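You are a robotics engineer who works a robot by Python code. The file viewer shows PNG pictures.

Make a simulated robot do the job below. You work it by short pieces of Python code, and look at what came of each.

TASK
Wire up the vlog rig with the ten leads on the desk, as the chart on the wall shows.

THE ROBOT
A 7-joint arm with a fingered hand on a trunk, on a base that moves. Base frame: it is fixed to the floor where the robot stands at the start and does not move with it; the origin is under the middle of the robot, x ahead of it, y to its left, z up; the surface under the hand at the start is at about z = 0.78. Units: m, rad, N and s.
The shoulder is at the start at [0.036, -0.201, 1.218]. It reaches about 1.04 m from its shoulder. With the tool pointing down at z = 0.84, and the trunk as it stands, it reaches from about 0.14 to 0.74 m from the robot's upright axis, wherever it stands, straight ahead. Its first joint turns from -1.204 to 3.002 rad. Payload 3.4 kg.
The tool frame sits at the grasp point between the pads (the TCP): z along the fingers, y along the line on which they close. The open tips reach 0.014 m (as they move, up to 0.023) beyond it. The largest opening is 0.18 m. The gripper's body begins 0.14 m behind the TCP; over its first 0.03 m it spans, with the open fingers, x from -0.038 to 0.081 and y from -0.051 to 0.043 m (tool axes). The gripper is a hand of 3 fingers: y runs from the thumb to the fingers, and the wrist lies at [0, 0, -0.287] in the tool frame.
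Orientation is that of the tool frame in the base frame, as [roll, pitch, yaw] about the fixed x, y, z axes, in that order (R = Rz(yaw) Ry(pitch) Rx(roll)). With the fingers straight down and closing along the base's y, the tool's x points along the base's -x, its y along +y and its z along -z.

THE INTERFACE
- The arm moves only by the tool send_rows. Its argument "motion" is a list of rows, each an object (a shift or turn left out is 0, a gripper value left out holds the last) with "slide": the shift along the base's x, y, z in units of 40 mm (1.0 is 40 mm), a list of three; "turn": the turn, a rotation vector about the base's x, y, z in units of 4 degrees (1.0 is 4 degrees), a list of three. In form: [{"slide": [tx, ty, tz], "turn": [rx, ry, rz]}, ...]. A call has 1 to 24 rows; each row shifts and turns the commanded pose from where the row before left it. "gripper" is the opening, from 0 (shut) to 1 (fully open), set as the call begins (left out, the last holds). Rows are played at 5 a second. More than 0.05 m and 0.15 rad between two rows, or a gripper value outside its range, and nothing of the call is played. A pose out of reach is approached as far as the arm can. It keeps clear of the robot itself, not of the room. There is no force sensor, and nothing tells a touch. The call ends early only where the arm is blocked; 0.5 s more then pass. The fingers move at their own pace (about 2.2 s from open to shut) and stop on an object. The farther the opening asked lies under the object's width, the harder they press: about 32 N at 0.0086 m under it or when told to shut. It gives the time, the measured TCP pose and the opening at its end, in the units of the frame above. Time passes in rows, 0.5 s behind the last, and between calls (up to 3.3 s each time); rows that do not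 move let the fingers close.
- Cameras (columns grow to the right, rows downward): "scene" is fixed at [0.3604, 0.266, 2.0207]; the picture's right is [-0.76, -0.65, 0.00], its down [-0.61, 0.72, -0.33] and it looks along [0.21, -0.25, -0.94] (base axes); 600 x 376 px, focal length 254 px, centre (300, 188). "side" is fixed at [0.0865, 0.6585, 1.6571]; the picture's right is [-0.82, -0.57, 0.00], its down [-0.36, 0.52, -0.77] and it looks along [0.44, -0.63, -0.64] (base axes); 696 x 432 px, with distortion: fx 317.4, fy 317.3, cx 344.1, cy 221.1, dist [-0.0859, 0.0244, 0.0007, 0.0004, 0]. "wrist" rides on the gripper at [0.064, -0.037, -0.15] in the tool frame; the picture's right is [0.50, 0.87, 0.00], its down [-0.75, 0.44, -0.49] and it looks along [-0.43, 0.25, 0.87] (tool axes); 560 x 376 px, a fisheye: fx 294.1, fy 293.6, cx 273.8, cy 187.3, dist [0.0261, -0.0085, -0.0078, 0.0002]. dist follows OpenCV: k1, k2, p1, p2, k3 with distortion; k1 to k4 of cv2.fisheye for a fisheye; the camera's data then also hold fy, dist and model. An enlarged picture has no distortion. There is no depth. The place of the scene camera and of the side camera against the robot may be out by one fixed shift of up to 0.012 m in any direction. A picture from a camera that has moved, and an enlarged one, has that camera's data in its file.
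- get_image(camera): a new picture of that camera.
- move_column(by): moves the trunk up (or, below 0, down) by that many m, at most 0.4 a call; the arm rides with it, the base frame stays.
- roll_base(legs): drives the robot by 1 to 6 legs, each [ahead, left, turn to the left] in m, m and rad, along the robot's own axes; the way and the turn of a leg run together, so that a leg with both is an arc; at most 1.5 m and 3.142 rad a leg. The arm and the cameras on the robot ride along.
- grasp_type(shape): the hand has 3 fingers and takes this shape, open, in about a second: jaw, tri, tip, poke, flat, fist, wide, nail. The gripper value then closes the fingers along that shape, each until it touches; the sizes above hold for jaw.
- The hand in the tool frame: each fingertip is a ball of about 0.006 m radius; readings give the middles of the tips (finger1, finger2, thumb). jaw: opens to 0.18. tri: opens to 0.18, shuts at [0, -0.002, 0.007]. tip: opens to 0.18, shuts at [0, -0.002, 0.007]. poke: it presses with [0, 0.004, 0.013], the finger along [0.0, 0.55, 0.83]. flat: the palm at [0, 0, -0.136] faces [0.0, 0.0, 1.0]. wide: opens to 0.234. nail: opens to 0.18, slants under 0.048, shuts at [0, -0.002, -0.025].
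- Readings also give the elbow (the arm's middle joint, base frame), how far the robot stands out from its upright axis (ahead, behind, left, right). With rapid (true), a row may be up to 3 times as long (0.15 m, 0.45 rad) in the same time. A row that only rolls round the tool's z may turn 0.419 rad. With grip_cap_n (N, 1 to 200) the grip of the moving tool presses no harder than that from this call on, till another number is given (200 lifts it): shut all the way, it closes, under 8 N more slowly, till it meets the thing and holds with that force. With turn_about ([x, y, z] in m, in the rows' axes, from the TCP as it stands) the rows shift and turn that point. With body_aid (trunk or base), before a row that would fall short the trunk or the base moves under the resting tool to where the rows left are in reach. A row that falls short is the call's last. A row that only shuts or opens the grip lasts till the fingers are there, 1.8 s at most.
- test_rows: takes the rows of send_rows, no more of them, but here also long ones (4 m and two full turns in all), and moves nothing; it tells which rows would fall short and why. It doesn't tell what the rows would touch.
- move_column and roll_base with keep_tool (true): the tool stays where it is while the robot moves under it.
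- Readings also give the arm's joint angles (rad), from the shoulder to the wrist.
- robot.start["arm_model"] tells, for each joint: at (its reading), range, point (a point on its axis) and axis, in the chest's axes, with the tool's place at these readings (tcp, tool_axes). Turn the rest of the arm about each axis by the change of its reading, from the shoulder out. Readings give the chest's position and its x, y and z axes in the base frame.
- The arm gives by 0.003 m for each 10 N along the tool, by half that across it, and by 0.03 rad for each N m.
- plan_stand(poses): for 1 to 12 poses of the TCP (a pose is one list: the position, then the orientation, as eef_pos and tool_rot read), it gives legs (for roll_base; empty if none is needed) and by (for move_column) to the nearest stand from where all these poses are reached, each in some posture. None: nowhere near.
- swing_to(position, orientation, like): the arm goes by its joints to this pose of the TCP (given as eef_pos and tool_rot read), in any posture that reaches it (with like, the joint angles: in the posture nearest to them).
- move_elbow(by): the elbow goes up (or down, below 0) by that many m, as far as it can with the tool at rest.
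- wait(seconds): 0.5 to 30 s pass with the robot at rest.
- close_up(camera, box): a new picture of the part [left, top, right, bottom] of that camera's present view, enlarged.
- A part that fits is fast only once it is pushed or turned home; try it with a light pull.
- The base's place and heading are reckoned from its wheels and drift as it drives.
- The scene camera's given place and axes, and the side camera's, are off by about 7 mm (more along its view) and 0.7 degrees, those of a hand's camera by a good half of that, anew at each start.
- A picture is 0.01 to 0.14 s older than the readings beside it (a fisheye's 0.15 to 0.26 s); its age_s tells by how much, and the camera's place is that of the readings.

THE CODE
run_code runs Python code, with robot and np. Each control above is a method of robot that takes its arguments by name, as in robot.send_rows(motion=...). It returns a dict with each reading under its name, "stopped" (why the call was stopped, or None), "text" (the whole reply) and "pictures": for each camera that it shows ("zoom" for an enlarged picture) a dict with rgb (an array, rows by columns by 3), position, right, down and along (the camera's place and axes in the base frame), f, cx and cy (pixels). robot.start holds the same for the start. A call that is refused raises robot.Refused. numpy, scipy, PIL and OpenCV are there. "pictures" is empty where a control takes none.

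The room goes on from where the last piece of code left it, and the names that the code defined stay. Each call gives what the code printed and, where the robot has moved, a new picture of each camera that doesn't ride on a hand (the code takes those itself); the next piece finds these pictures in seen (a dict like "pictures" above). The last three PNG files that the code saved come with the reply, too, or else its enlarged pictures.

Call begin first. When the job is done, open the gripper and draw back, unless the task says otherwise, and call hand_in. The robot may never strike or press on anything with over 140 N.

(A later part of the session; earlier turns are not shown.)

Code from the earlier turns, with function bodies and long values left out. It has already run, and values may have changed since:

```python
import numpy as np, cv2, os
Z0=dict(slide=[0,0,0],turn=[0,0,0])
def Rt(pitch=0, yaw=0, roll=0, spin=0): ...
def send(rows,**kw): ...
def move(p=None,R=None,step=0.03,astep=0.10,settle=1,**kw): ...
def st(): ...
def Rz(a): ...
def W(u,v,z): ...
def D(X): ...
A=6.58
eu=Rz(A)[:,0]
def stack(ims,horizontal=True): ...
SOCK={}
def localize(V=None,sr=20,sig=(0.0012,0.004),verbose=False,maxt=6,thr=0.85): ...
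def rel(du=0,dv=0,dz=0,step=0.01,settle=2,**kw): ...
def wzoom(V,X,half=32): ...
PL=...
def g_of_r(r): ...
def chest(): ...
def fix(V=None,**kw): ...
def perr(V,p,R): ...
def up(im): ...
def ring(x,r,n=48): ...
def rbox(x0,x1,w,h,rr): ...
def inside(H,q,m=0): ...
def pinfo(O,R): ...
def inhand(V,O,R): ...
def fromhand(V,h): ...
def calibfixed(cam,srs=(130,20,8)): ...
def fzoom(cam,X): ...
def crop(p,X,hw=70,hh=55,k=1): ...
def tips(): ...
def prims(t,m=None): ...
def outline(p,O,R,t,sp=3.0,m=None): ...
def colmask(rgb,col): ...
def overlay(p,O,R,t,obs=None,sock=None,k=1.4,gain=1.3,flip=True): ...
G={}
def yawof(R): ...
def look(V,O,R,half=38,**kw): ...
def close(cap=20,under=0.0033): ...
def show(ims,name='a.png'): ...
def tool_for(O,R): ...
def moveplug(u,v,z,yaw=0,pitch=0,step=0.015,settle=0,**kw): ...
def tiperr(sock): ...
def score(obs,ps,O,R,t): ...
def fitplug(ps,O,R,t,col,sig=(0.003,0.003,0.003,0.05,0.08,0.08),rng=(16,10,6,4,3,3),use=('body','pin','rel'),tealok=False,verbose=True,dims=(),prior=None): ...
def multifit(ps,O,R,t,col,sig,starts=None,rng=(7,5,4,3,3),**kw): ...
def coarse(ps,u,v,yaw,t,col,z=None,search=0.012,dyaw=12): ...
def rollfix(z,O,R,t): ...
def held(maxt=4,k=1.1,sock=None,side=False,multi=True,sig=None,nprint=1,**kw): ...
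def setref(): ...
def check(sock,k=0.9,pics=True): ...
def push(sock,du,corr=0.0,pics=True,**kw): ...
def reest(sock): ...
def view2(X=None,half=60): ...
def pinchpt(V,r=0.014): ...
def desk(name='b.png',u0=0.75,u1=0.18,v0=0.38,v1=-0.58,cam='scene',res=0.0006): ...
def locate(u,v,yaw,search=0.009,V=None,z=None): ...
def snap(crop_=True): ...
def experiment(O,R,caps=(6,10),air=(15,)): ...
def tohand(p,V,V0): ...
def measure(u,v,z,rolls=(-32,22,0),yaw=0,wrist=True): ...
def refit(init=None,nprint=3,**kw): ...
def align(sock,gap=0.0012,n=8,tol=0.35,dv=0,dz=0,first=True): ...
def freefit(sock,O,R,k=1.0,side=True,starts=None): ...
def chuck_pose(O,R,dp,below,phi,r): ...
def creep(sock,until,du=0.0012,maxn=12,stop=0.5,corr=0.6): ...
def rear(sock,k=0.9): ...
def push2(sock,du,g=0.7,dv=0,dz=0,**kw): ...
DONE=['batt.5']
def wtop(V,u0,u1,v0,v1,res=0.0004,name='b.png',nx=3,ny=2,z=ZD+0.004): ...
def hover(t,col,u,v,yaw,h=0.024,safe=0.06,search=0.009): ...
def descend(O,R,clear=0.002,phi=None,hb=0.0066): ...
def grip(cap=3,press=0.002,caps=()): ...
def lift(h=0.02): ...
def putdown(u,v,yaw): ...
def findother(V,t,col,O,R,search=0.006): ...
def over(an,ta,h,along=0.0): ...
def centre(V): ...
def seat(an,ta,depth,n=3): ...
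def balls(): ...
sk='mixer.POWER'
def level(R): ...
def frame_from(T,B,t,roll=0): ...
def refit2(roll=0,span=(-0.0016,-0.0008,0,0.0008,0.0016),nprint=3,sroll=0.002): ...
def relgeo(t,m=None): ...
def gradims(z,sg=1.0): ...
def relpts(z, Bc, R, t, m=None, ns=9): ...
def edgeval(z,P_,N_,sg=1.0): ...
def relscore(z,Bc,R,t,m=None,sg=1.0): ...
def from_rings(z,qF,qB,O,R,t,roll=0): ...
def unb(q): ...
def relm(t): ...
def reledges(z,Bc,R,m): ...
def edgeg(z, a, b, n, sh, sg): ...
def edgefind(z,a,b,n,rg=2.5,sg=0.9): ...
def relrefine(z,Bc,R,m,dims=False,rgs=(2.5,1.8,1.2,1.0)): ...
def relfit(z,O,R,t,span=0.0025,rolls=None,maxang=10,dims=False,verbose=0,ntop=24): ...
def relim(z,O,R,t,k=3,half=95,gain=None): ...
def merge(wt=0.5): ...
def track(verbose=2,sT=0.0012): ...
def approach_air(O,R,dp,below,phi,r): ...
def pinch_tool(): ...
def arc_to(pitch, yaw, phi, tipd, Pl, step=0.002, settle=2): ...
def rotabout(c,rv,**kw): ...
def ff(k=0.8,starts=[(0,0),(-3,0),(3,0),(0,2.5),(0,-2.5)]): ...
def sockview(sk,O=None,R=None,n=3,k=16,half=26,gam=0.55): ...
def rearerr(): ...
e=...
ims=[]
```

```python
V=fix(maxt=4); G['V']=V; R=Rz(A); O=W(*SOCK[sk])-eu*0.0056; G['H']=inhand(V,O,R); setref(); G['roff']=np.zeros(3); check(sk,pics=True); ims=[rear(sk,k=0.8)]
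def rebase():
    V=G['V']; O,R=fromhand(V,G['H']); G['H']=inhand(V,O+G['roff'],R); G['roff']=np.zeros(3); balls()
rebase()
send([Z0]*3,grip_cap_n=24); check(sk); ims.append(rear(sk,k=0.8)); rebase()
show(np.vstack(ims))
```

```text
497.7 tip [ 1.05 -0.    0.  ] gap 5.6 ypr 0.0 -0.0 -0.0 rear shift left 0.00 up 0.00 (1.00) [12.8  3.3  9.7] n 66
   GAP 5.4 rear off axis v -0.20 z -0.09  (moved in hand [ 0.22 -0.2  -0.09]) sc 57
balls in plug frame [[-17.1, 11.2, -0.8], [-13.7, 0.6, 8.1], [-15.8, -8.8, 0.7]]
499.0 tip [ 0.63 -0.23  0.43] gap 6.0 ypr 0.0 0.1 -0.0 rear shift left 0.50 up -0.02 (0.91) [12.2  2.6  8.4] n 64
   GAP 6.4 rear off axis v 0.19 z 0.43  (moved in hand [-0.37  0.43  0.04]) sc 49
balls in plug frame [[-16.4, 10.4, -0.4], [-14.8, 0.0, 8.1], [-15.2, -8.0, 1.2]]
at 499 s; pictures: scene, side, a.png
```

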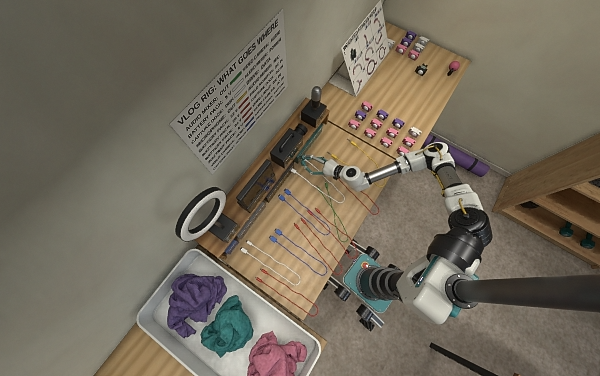

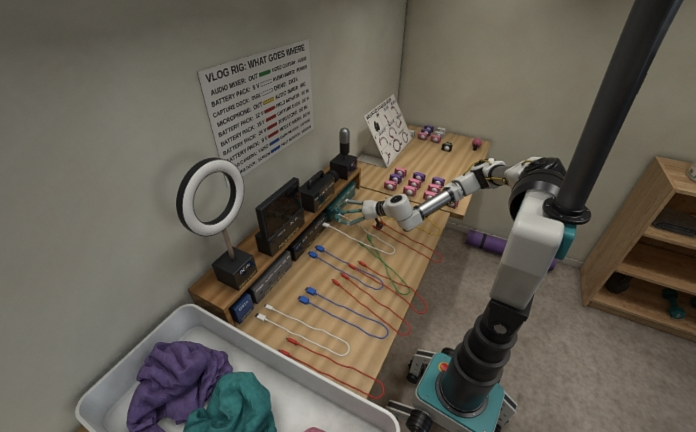

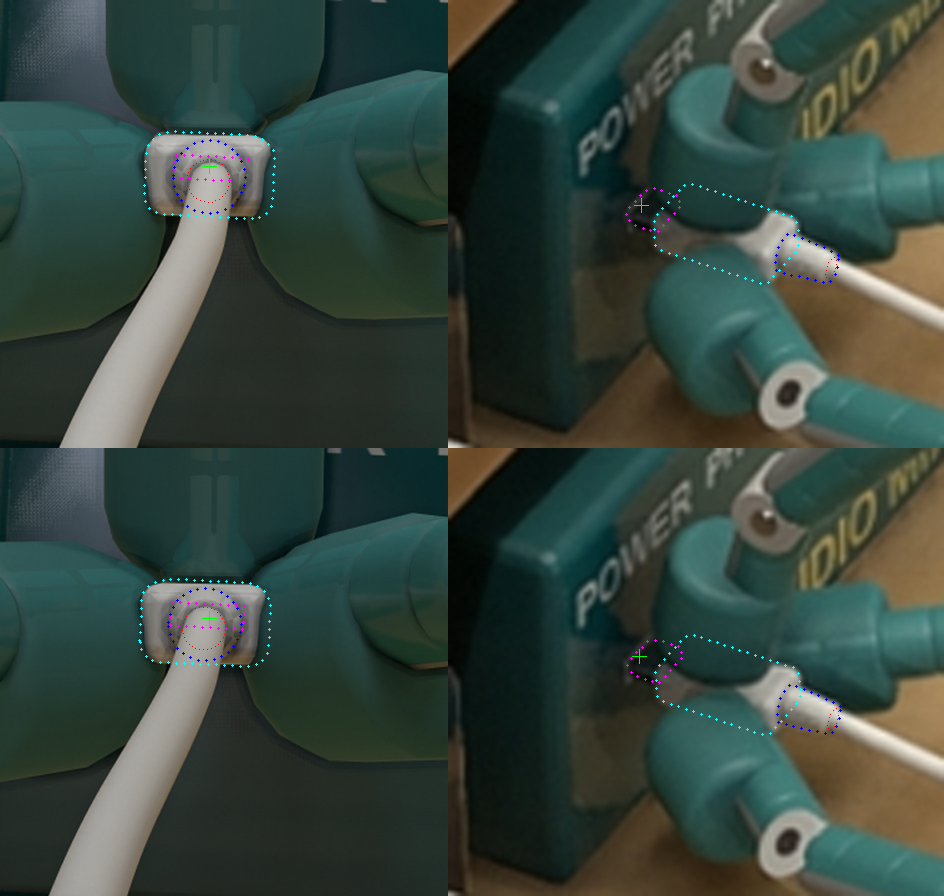

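```python
ims=[]
for du in (0.002,0.002,0.0016,0.0016):
    ims.append(push2(sk,du)); rebase()
    if G['sh'][2]<0.8 or G['gap']<0.8 or abs(G['re'][2])>1.5: break
show(np.vstack(ims[-3:]))
```

```text
500.7 tip [0.7  0.04 0.52] gap 5.9 ypr 0.0 0.0 0.0 rear shift left 0.34 up -0.08 (0.95) [12.2  2.6  8.4] n 64
   GAP 6.2 rear off axis v -0.14 z 0.45  (moved in hand [-0.21 -0.15 -0.05]) sc 41
balls in plug frame [[-16.2, 10.5, -0.4], [-14.6, 0.2, 8.1], [-15.0, -7.8, 1.3]]
502.4 tip [ 1.44 -0.05  0.42] gap 5.2 ypr 0.0 0.0 -0.0 rear shift left 0.21 up -0.25 (0.97) [12.2  2.6  8.4] n 64
   GAP 5.4 rear off axis v -0.19 z 0.20  (moved in hand [-0.15 -0.14 -0.21]) sc 45
balls in plug frame [[-16.1, 10.7, -0.2], [-14.5, 0.3, 8.3], [-14.9, -7.7, 1.5]]
503.9 tip [ 2.67 -0.09 -0.14] gap 4.0 ypr 0.0 0.0 -0.0 rear shift left -0.14 up -0.57 (0.98) [12.5  2.6  9.6] n 66
   GAP 3.9 rear off axis v -0.41 z -0.57  (moved in hand [ 0.04 -0.31 -0.4 ]) sc 32
balls in plug frame [[-16.1, 10.9, -0.5], [-14.5, 0.6, 8.7], [-14.8, -8.5, 1.3]]
505.4 tip [ 3.28 -0.47 -0.28] gap 3.4 ypr 0.0 -0.0 -0.1 rear shift left -0.47 up -0.72 (0.96) [12.5  2.1  9.6] n 66
   GAP 3.5 rear off axis v -0.80 z -0.37  (moved in hand [-0.16 -0.32 -0.12]) sc 37
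balls in plug frame [[-16.2, 10.6, -1.3], [-14.0, 0.4, 8.1], [-14.6, -8.2, 1.4]]
at 505 s; pictures: scene, side, a.png
```

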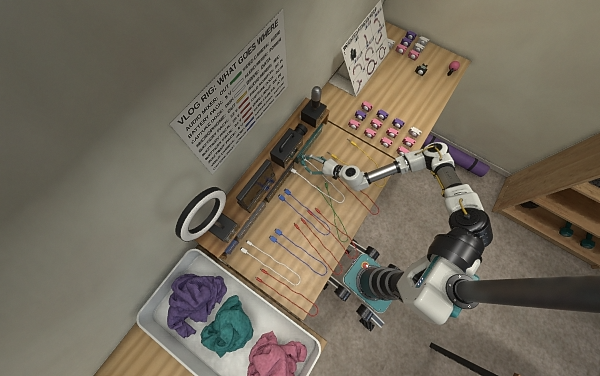

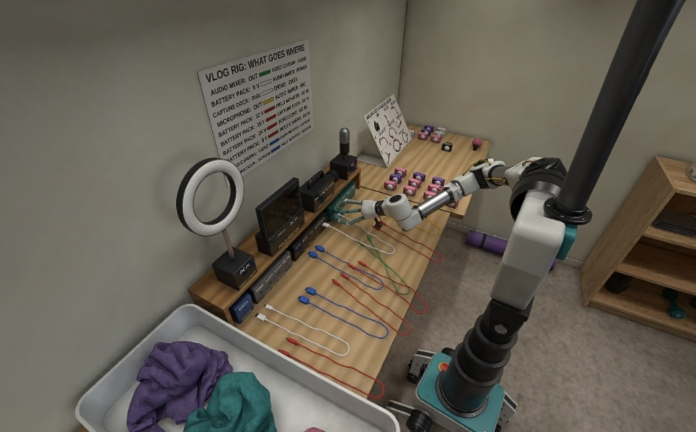

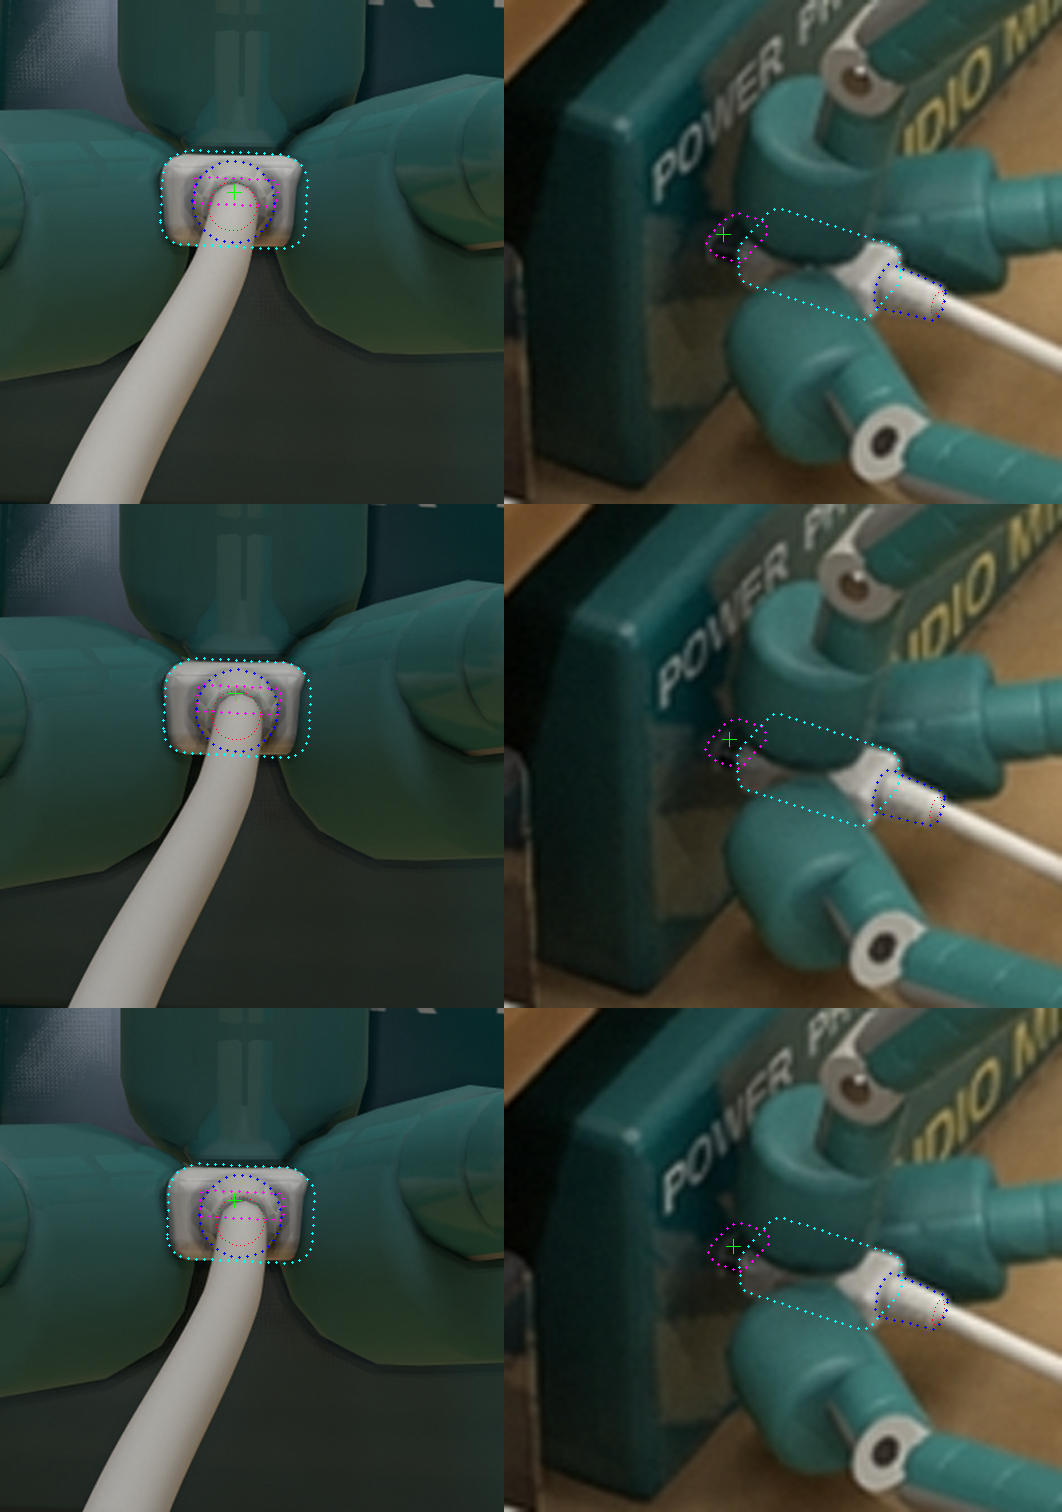

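```python
ims=[]
for du in (0.0016,0.0016,0.0016,0.0016):
    ims.append(push2(sk,du)); rebase()
    if G['sh'][2]<0.8 or G['gap']<0.8 or abs(G['re'][2])>1.5: break
show(np.vstack(ims[-2:]))
```

```text
506.9 tip [ 3.85 -0.51 -0.26] gap 2.8 ypr -0.0 -0.1 -0.1 rear shift left -0.97 up -0.87 (0.97) [11.7  2.1  9.6] n 65
   GAP 3.9 rear off axis v -0.92 z -0.31  (moved in hand [-1.1  -0.41 -0.1 ]) sc 27
balls in plug frame [[-14.9, 10.3, -1.0], [-12.9, 0.8, 8.2], [-13.5, -7.7, 1.5]]
508.4 tip [ 5.01 -0.72 -0.1 ] gap 1.6 ypr -0.1 -0.1 -0.1 rear shift left -0.81 up -0.68 (0.98) [10.8  2.1  9.6] n 64
   GAP 1.5 rear off axis v -0.57 z 0.18  (moved in hand [0.11 0.11 0.24]) sc 28
balls in plug frame [[-15.6, 9.7, 0.2], [-13.0, 0.7, 8.0], [-13.6, -7.9, 1.3]]
509.9 tip [ 6.24 -0.26 -0.02] gap 0.4 ypr -0.1 -0.0 -0.1 rear shift left -0.55 up -0.69 (0.98) [10.8  2.1  9.6] n 65
   GAP 0.7 rear off axis v -0.09 z -0.04  (moved in hand [-0.24  0.13 -0.04]) sc 28
balls in plug frame [[-15.4, 9.6, 0.3], [-12.8, 0.6, 8.0], [-13.4, -8.0, 1.3]]
at 510 s; pictures: scene, side, a.png
```

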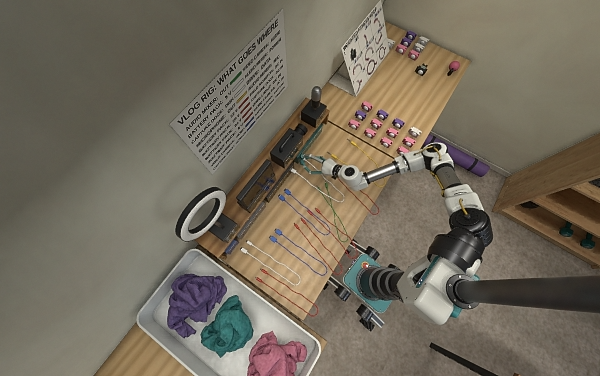

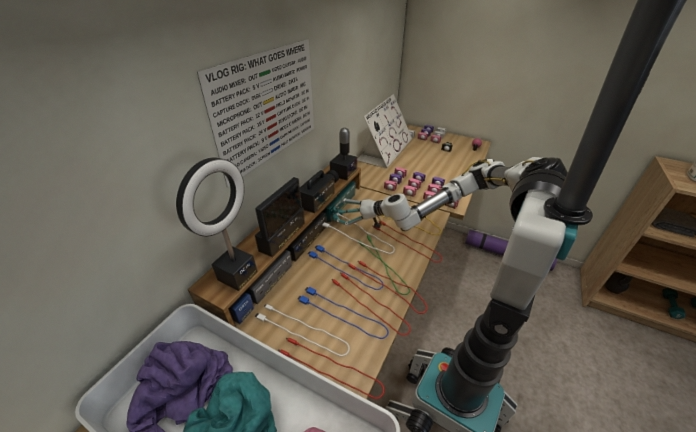

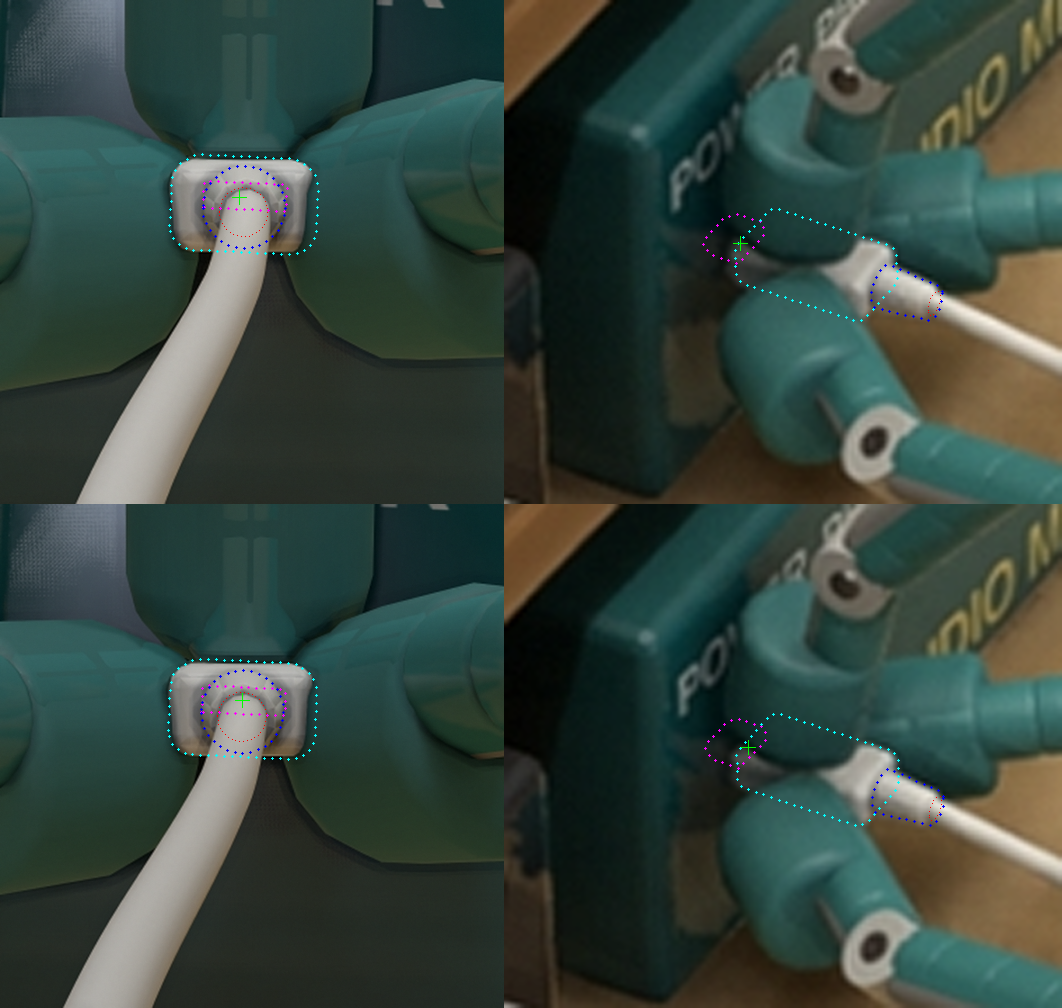

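```python
im=push2(sk,0.0016); rebase()
def release(back=0.004,r=0.021):
    rel(du=-back,step=0.002); send([Z0]*2,grip_cap_n=3); rel(du=-0.003,step=0.0015); 
    send([Z0],gripper=g_of_r(r)); fix(maxt=3); rel(du=-0.012,dz=0.016)
def verify(sk,k=0.9):
    t=G['t']; V=fix(maxt=4); G['V']=V; O=W(*SOCK[sk])-eu*0.0005; R=Rz(A)
    z=wzoom(V,O-R[:,0]*0.014,40); zs=crop(fzoom('side',O),O-R[:,0]*0.010,56,50); ps=[z,zs]; res=[]
    for d in (0,0.0015,0.003,0.005,0.007):
        try:
            O1,R1,obs=fitplug(ps,O-eu*d,R,t,G['col'],sig=(0.003,0.001,0.001,0.03,0.03,0.03),rng=(8,5,3,3),use=('body','rel'),verbose=False,tealok=G['col']!='green' and sk.startswith('mixer')); res.append((score(obs,ps,O1,R1,t),O1,R1))
        except Exception as e: pass
    res.sort(key=lambda a:-a[0]); sc,O,R=res[0]; G['O'],G['R']=O,R; G['gap']=(SOCK[sk][0]-D(O)[0])*1000
    print('VERIFY sc %d'%sc,pinfo(O,R),'gap %.1f'%G['gap'],[(int(s),round((SOCK[sk][0]-D(o)[0])*1000,1)) for s,o,r in res[1:3]])
    return stack([overlay(z,O,R,t,k=k,sock=sk,gain=1.0 if G['col']=='white' else 1.4),overlay(zs,O,R,t,k=5.6*k,sock=sk,flip=False)])
release(); show(verify(sk))
```

```text
511.4 tip [ 6.4  -0.04  0.08] gap 0.2 ypr -0.1 -0.2 -0.1 rear shift left -0.46 up -0.70 (0.99) [10.8  2.1  9.6] n 64
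   GAP 0.2 rear off axis v 0.07 z 0.18  (moved in hand [0.09 0.06 0.01]) sc 26
balls in plug frame [[-15.5, 9.5, 0.2], [-12.9, 0.5, 8.0], [-13.5, -8.1, 1.3]]
VERIFY sc 229 O [ 703.8 -275.9  816.7] yaw -0.0 pitch(up) 2.2 roll -0.6 gap 0.3 [(228, np.float64(0.3)), (226, np.float64(0.3))]
at 518 s; pictures: scene, side, a.png
```

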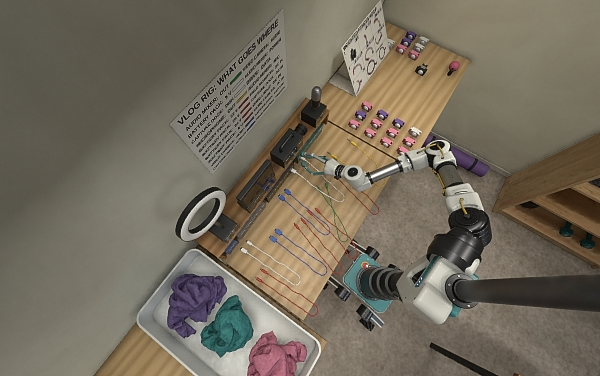

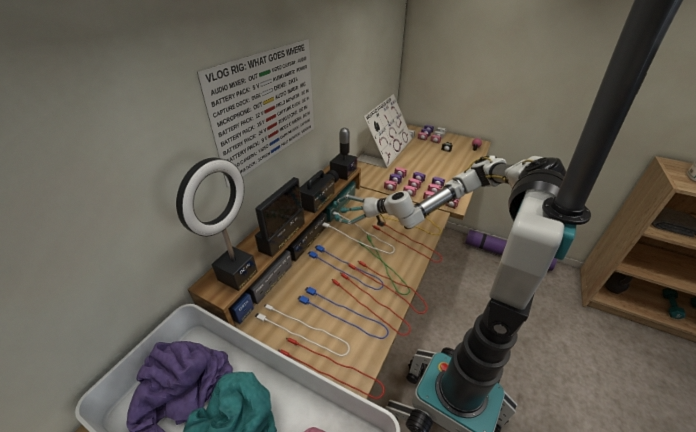

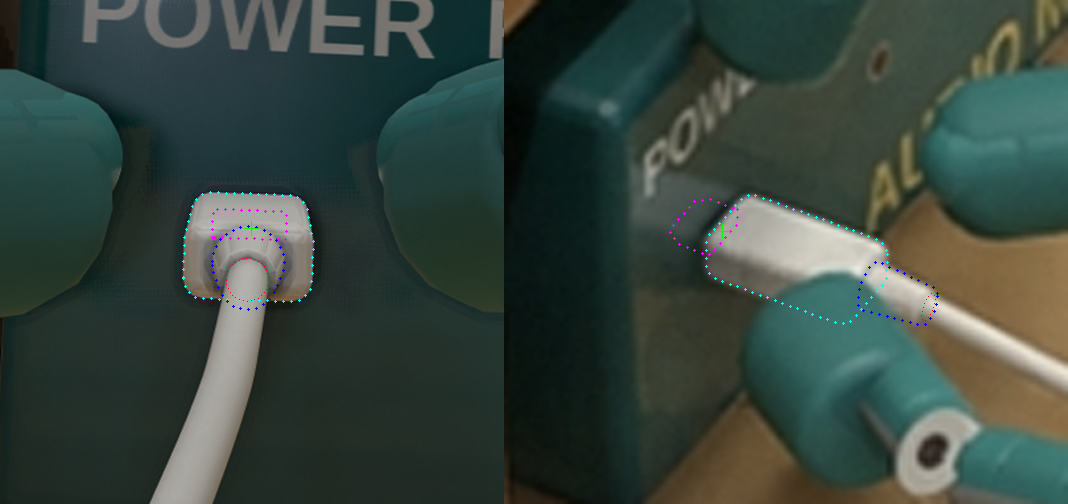

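```python
DONE.append('mixer.POWER')
rel(du=-0.03,dz=0.04); 
move(W(0.52,-0.45,0.95),Rt(52,A,0,30)); st()
desk('b.png',cam='scene')
desk('c.png',cam='side')
```

```text
t 521.9 p [0.569, -0.388, 0.9486] w 0.0316 q [0.955, 1.656, -1.379, 2.327, 0.33, -0.609, 0.202] elb [0.0363, -0.5875, 1.2195] err [ 0.86 -0.55 -1.4 ] [-0.22  0.03  0.04]
at 522 s; pictures: scene, side, b.png, c.png
```

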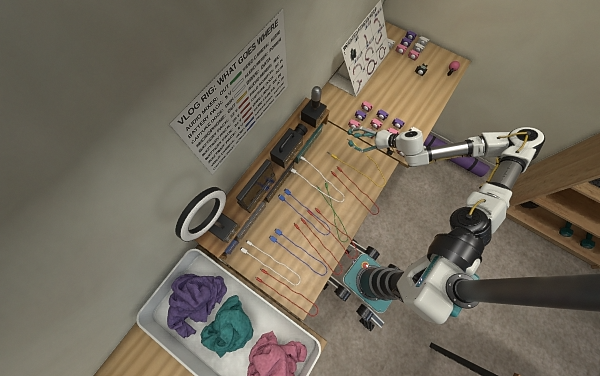

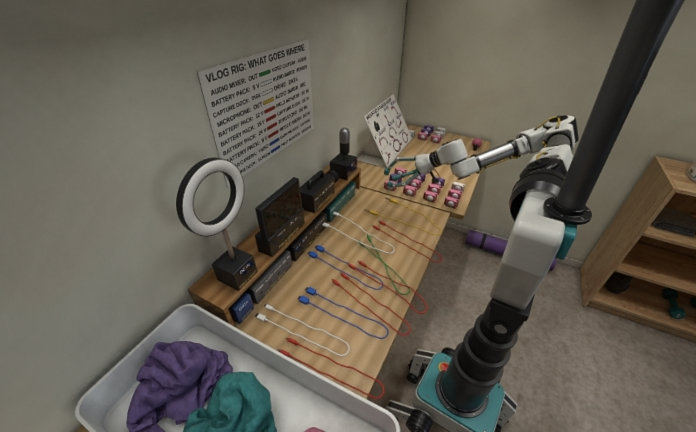

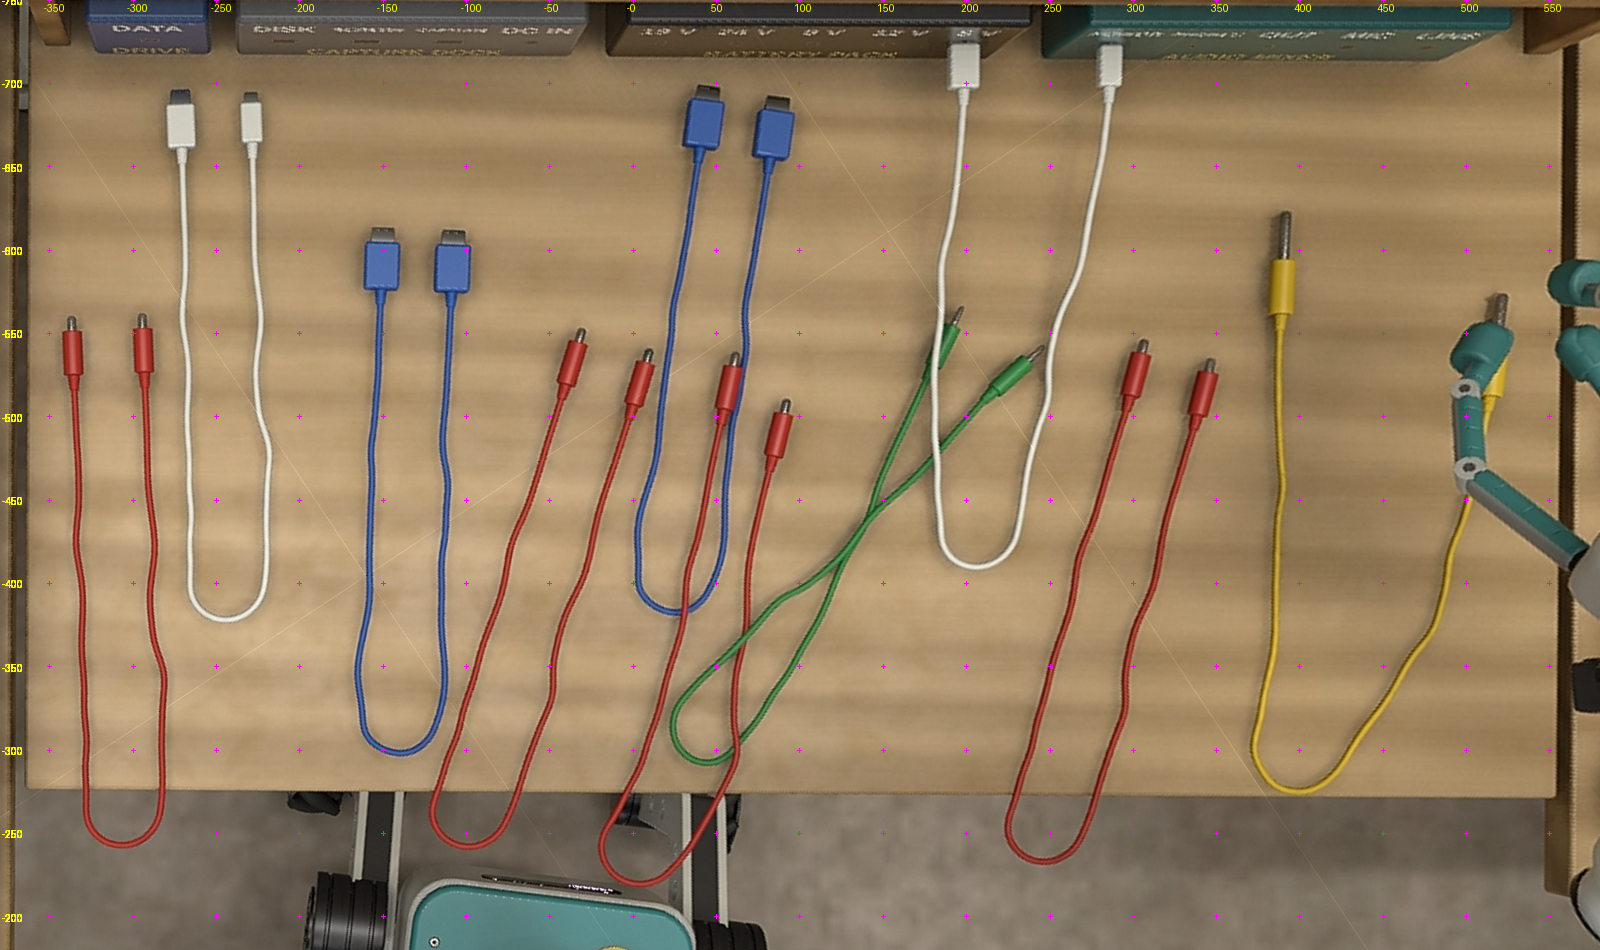

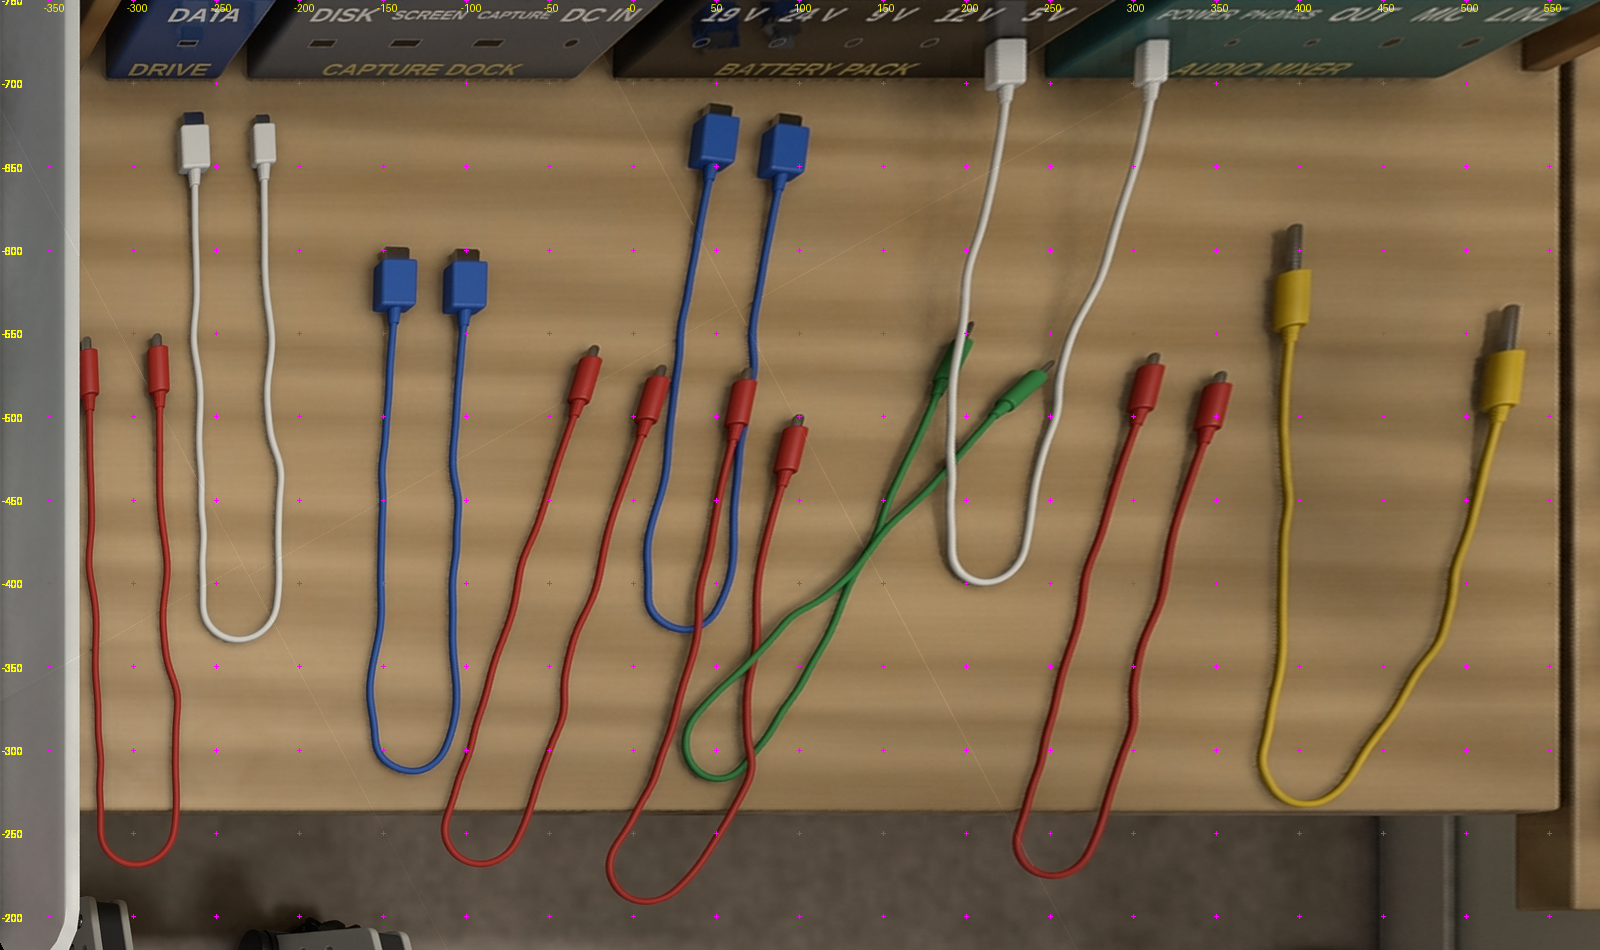

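```python
PHI=57; sk='mixer.MIC'
O,R,im=hover('j63','yellow',0.588,-0.392,0)
im2=descend(O,R); show([im,im2])
```

```text
coarse [ 583.8 -391.9   -2.5] -0.9
 fit 0body:167/175 0pin:34/35 0rel:33/41 sd [0.31 0.02 0.1  0.01 0.08 0.05]
O [ 585.4 -392.   787.6] yaw -2.6 pitch(up) -0.1 roll -0.0
 servo [-0.62 -0.36  0.36] [-0.18  0.13  0.3 ] 78
 servo [-0.01 -0.28 -1.6 ] [ 0.17 -0.06 -0.24] 87
 servo [-0.96  0.43 -0.24] [ 0.19 -0.02 -0.25] 90
 down (array([ 0.62, -0.1 ,  0.54]), array([ 0.2 , -0.07,  0.17])) [17.5 17.7 17.1]
 fit 0body:150/150 0rel:29/44 sd [0.37 0.03 0.05 0.01 0.12 0.07]
O [ 585.6 -392.   787.8] yaw -2.6 pitch(up) 0.0 roll -0.0
at 531 s; pictures: scene, side, a.png
```

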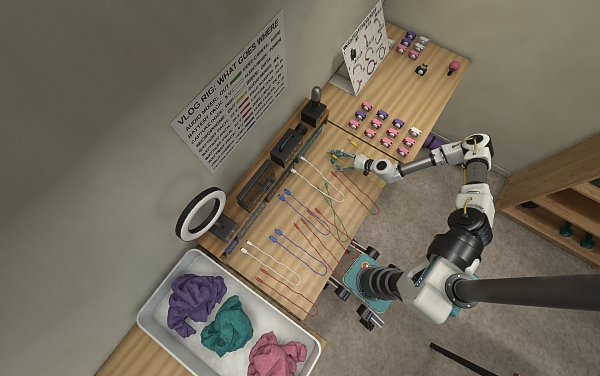

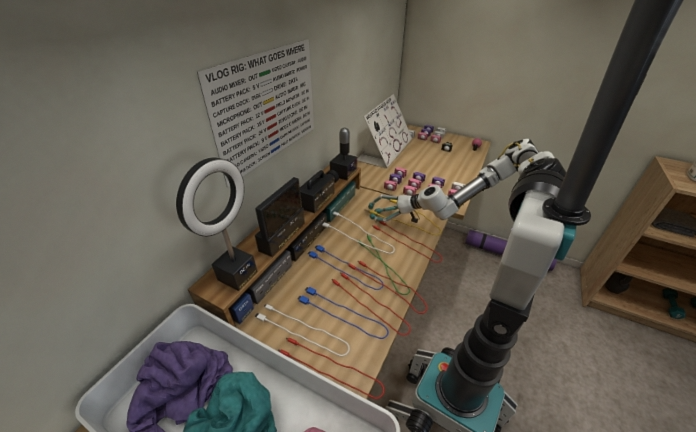

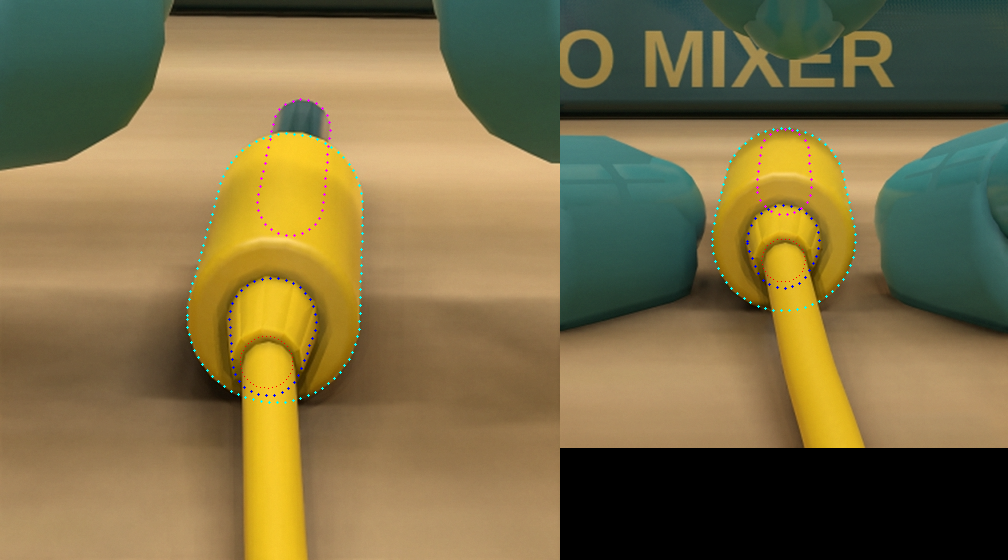

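```python
im=grip(cap=3,press=0.002,caps=(8,15)); balls(); a=snap()
b=lift(0.015); c=held(side=True); balls()
show([im,a,b]); show(c,'b.png')
```

```text
fit 0body:53/57 0rel:32/43 sd [0.43 0.23 0.25 0.01 0.43 0.42]
gripped O [ 585.4 -391.8  787.7] yaw -3.9 pitch(up) -0.1 roll -0.0 [ 0.18 -0.47  1.91] [7.  2.5 6.9]
balls in plug frame [[-16.6, 4.3, 14.2], [-16.8, -2.1, 11.6], [-19.5, -7.1, 6.7]]
536.7 sides [7.  6.9] top 2.3 z [4.8 5.9 6.2] 0.004
538.6 sides [4.2 4. ] top 4.9 z [8.  6.9 6.2] 0.0
538.6 sc 99 O [ 586.4 -392.   794.7] yaw -4.2 pitch(up) -4.2 roll 0.1 [4.2 5.  4. ] n 74
balls in plug frame [[-18.6, 2.6, 10.2], [-16.4, -2.1, 16.2], [-19.9, -5.2, 11.1]]
at 539 s; pictures: scene, side, a.png, b.png
```

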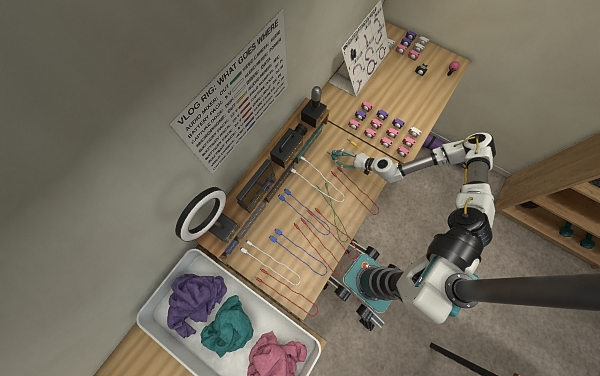

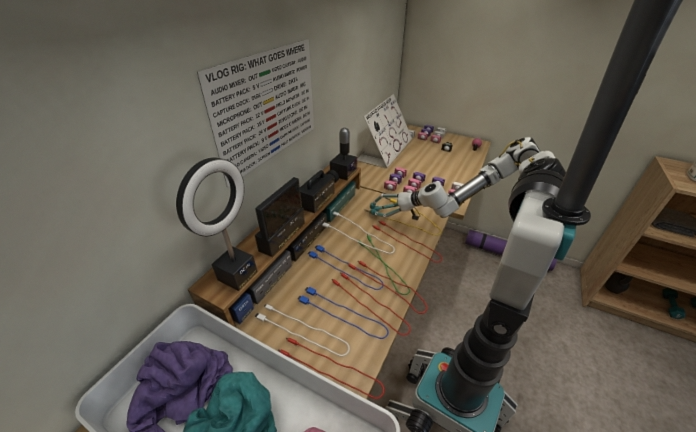

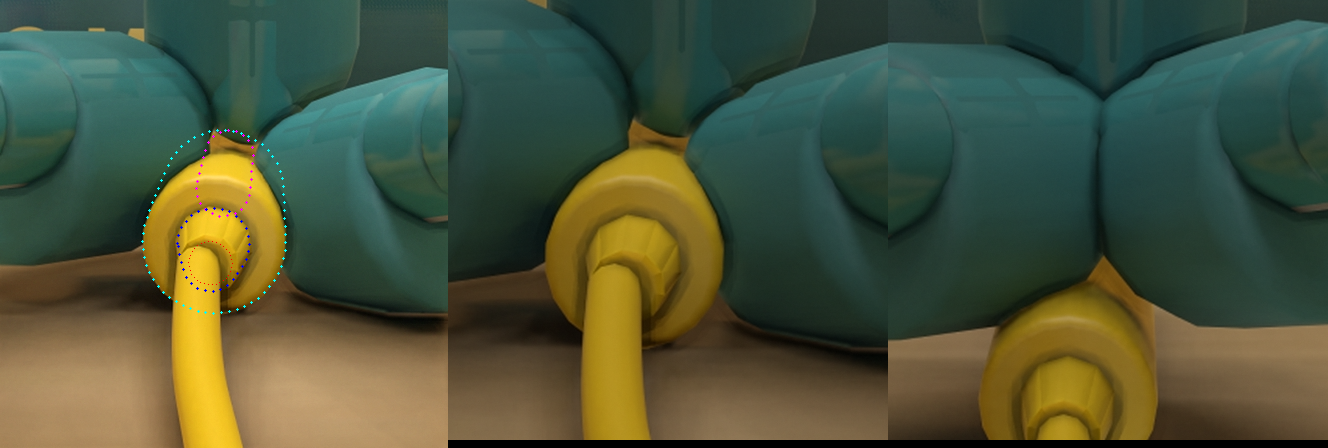

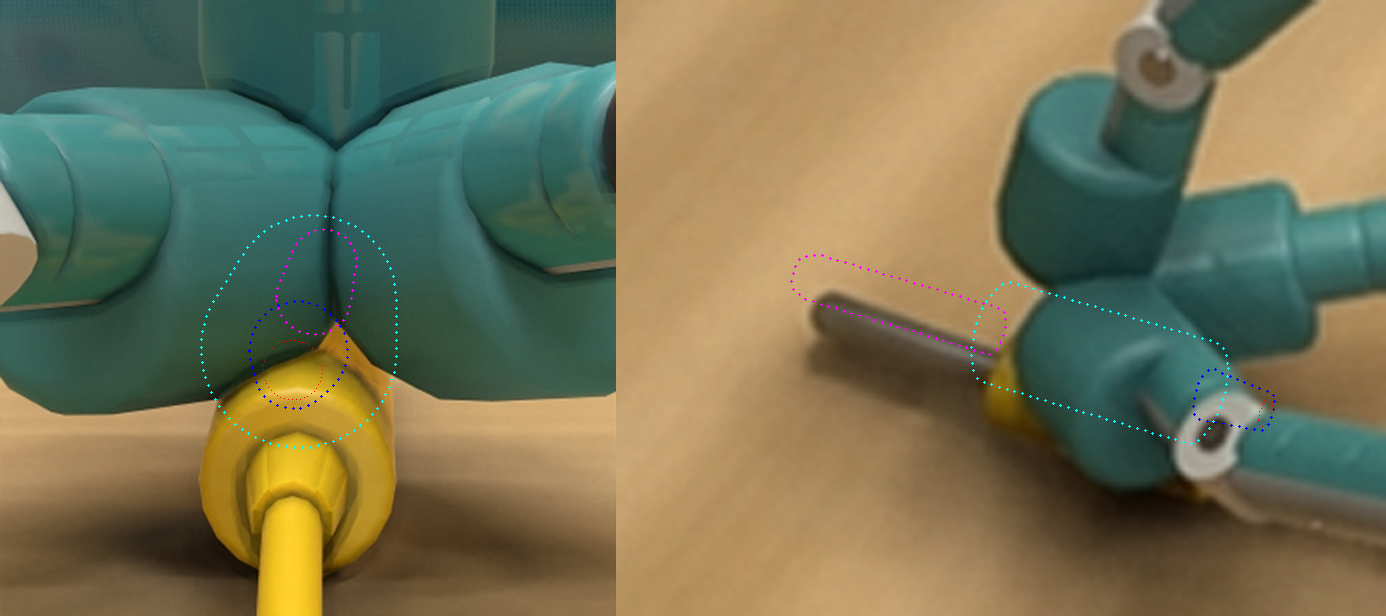

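```python
send([Z0],gripper=g_of_r(0.02),grip_cap_n=3); rel(dz=0.012)
O,R,im=locate(0.585,-0.392,-3,search=0.004)
im2=descend(O,R,clear=0.0015)
im3=grip(cap=2,press=0.0); balls(); a=snap()
rel(dz=-0.002,step=0.001); V=localize(maxt=3); print(perr(V,G['pg'],G['Rg'])[0]); b=snap()
show([im2,im3,a,b])
```

```text
coarse [ 583.7 -391.7   -3.9] -0.9
 fit 0body:171/176 0pin:28/29 0rel:34/43 sd [0.33 0.03 0.09 0.01 0.08 0.05]
O [ 584.7 -391.6  787.9] yaw -3.6 pitch(up) -0.1 roll 0.0
 servo [ 0.44 -0.31  2.19] [-0.14 -0.41  0.22] 81
 servo [-0.34  0.65 -1.26] [ 0.1   0.46 -0.46] 82
 servo [-0.83 -0.62 -0.37] [ 0.13 -0.22 -0.01] 89
 servo [ 0.71 -0.24  0.06] [ 0.12 -0.08 -0.04] 89
 down (array([ 0.38, -0.44,  0.22]), array([-0.12,  0.17, -0.08])) [16.1 16.9 17.3]
 fit 0body:142/142 0rel:36/46 sd [0.39 0.04 0.05 0.01 0.12 0.07]
O [ 585.3 -391.7  787.9] yaw -3.6 pitch(up) -0.0 roll 0.0
 fit 0body:83/95 0rel:42/52 sd [0.43 0.05 0.07 0.01 0.15 0.08]
gripped O [ 585.3 -392.2  787.7] yaw -3.9 pitch(up) -0.4 roll -0.0 [-0.01  0.04 -1.02] [12.7  6.9 13.4]
balls in plug frame [[-21.0, 12.2, 2.0], [-14.2, -0.4, 11.5], [-21.8, -11.2, 0.3]]
549.1 sides [12.7 13.4] top 6.9 z [6.8 7.3 7. ] 0.0126
[ 0.17  0.02 -1.29]
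550.0 sides [12.7 13.4] top 7.0 z [6.8 6.7 7. ] 0.0126
at 550 s; pictures: scene, side, a.png
```

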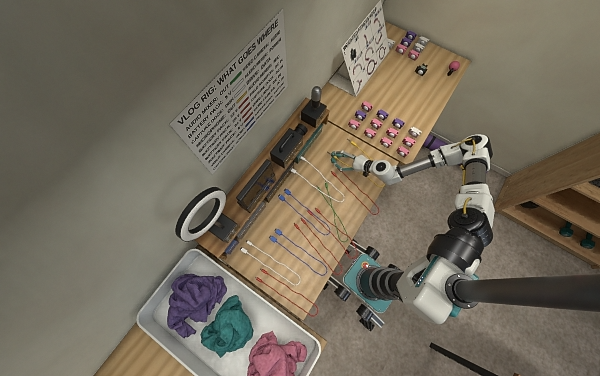

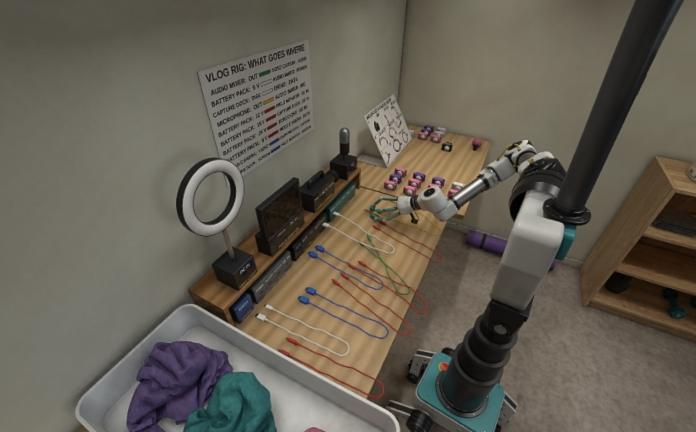

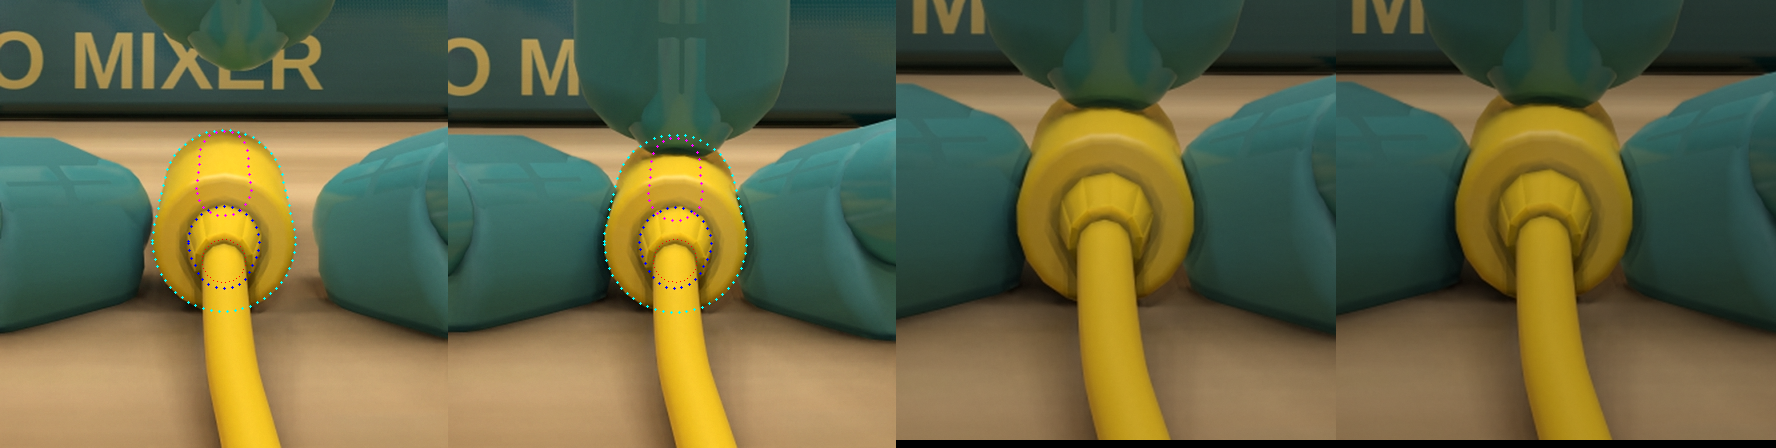

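```python
rel(dz=0.003,step=0.001,settle=1); a=snap(); b=lift(0.012); c=held(side=True); balls()
show([a,b,c])
```

```text
551.0 sides [13.1 13.4] top 7.0 z [7.3 6.7 7. ] 0.0125
552.1 sides [14.1 13.4] top 6.5 z [9.1 6.7 7. ] 0.0117
552.1 sc 416 O [ 584.5 -392.7  796.6] yaw -5.8 pitch(up) -4.8 roll -0.1 [14.1  6.5 13.4] n 78
balls in plug frame [[-20.0, 13.2, -0.2], [-15.1, 1.4, 13.0], [-20.7, -10.5, 1.3]]
at 552 s; pictures: scene, side, a.png
```

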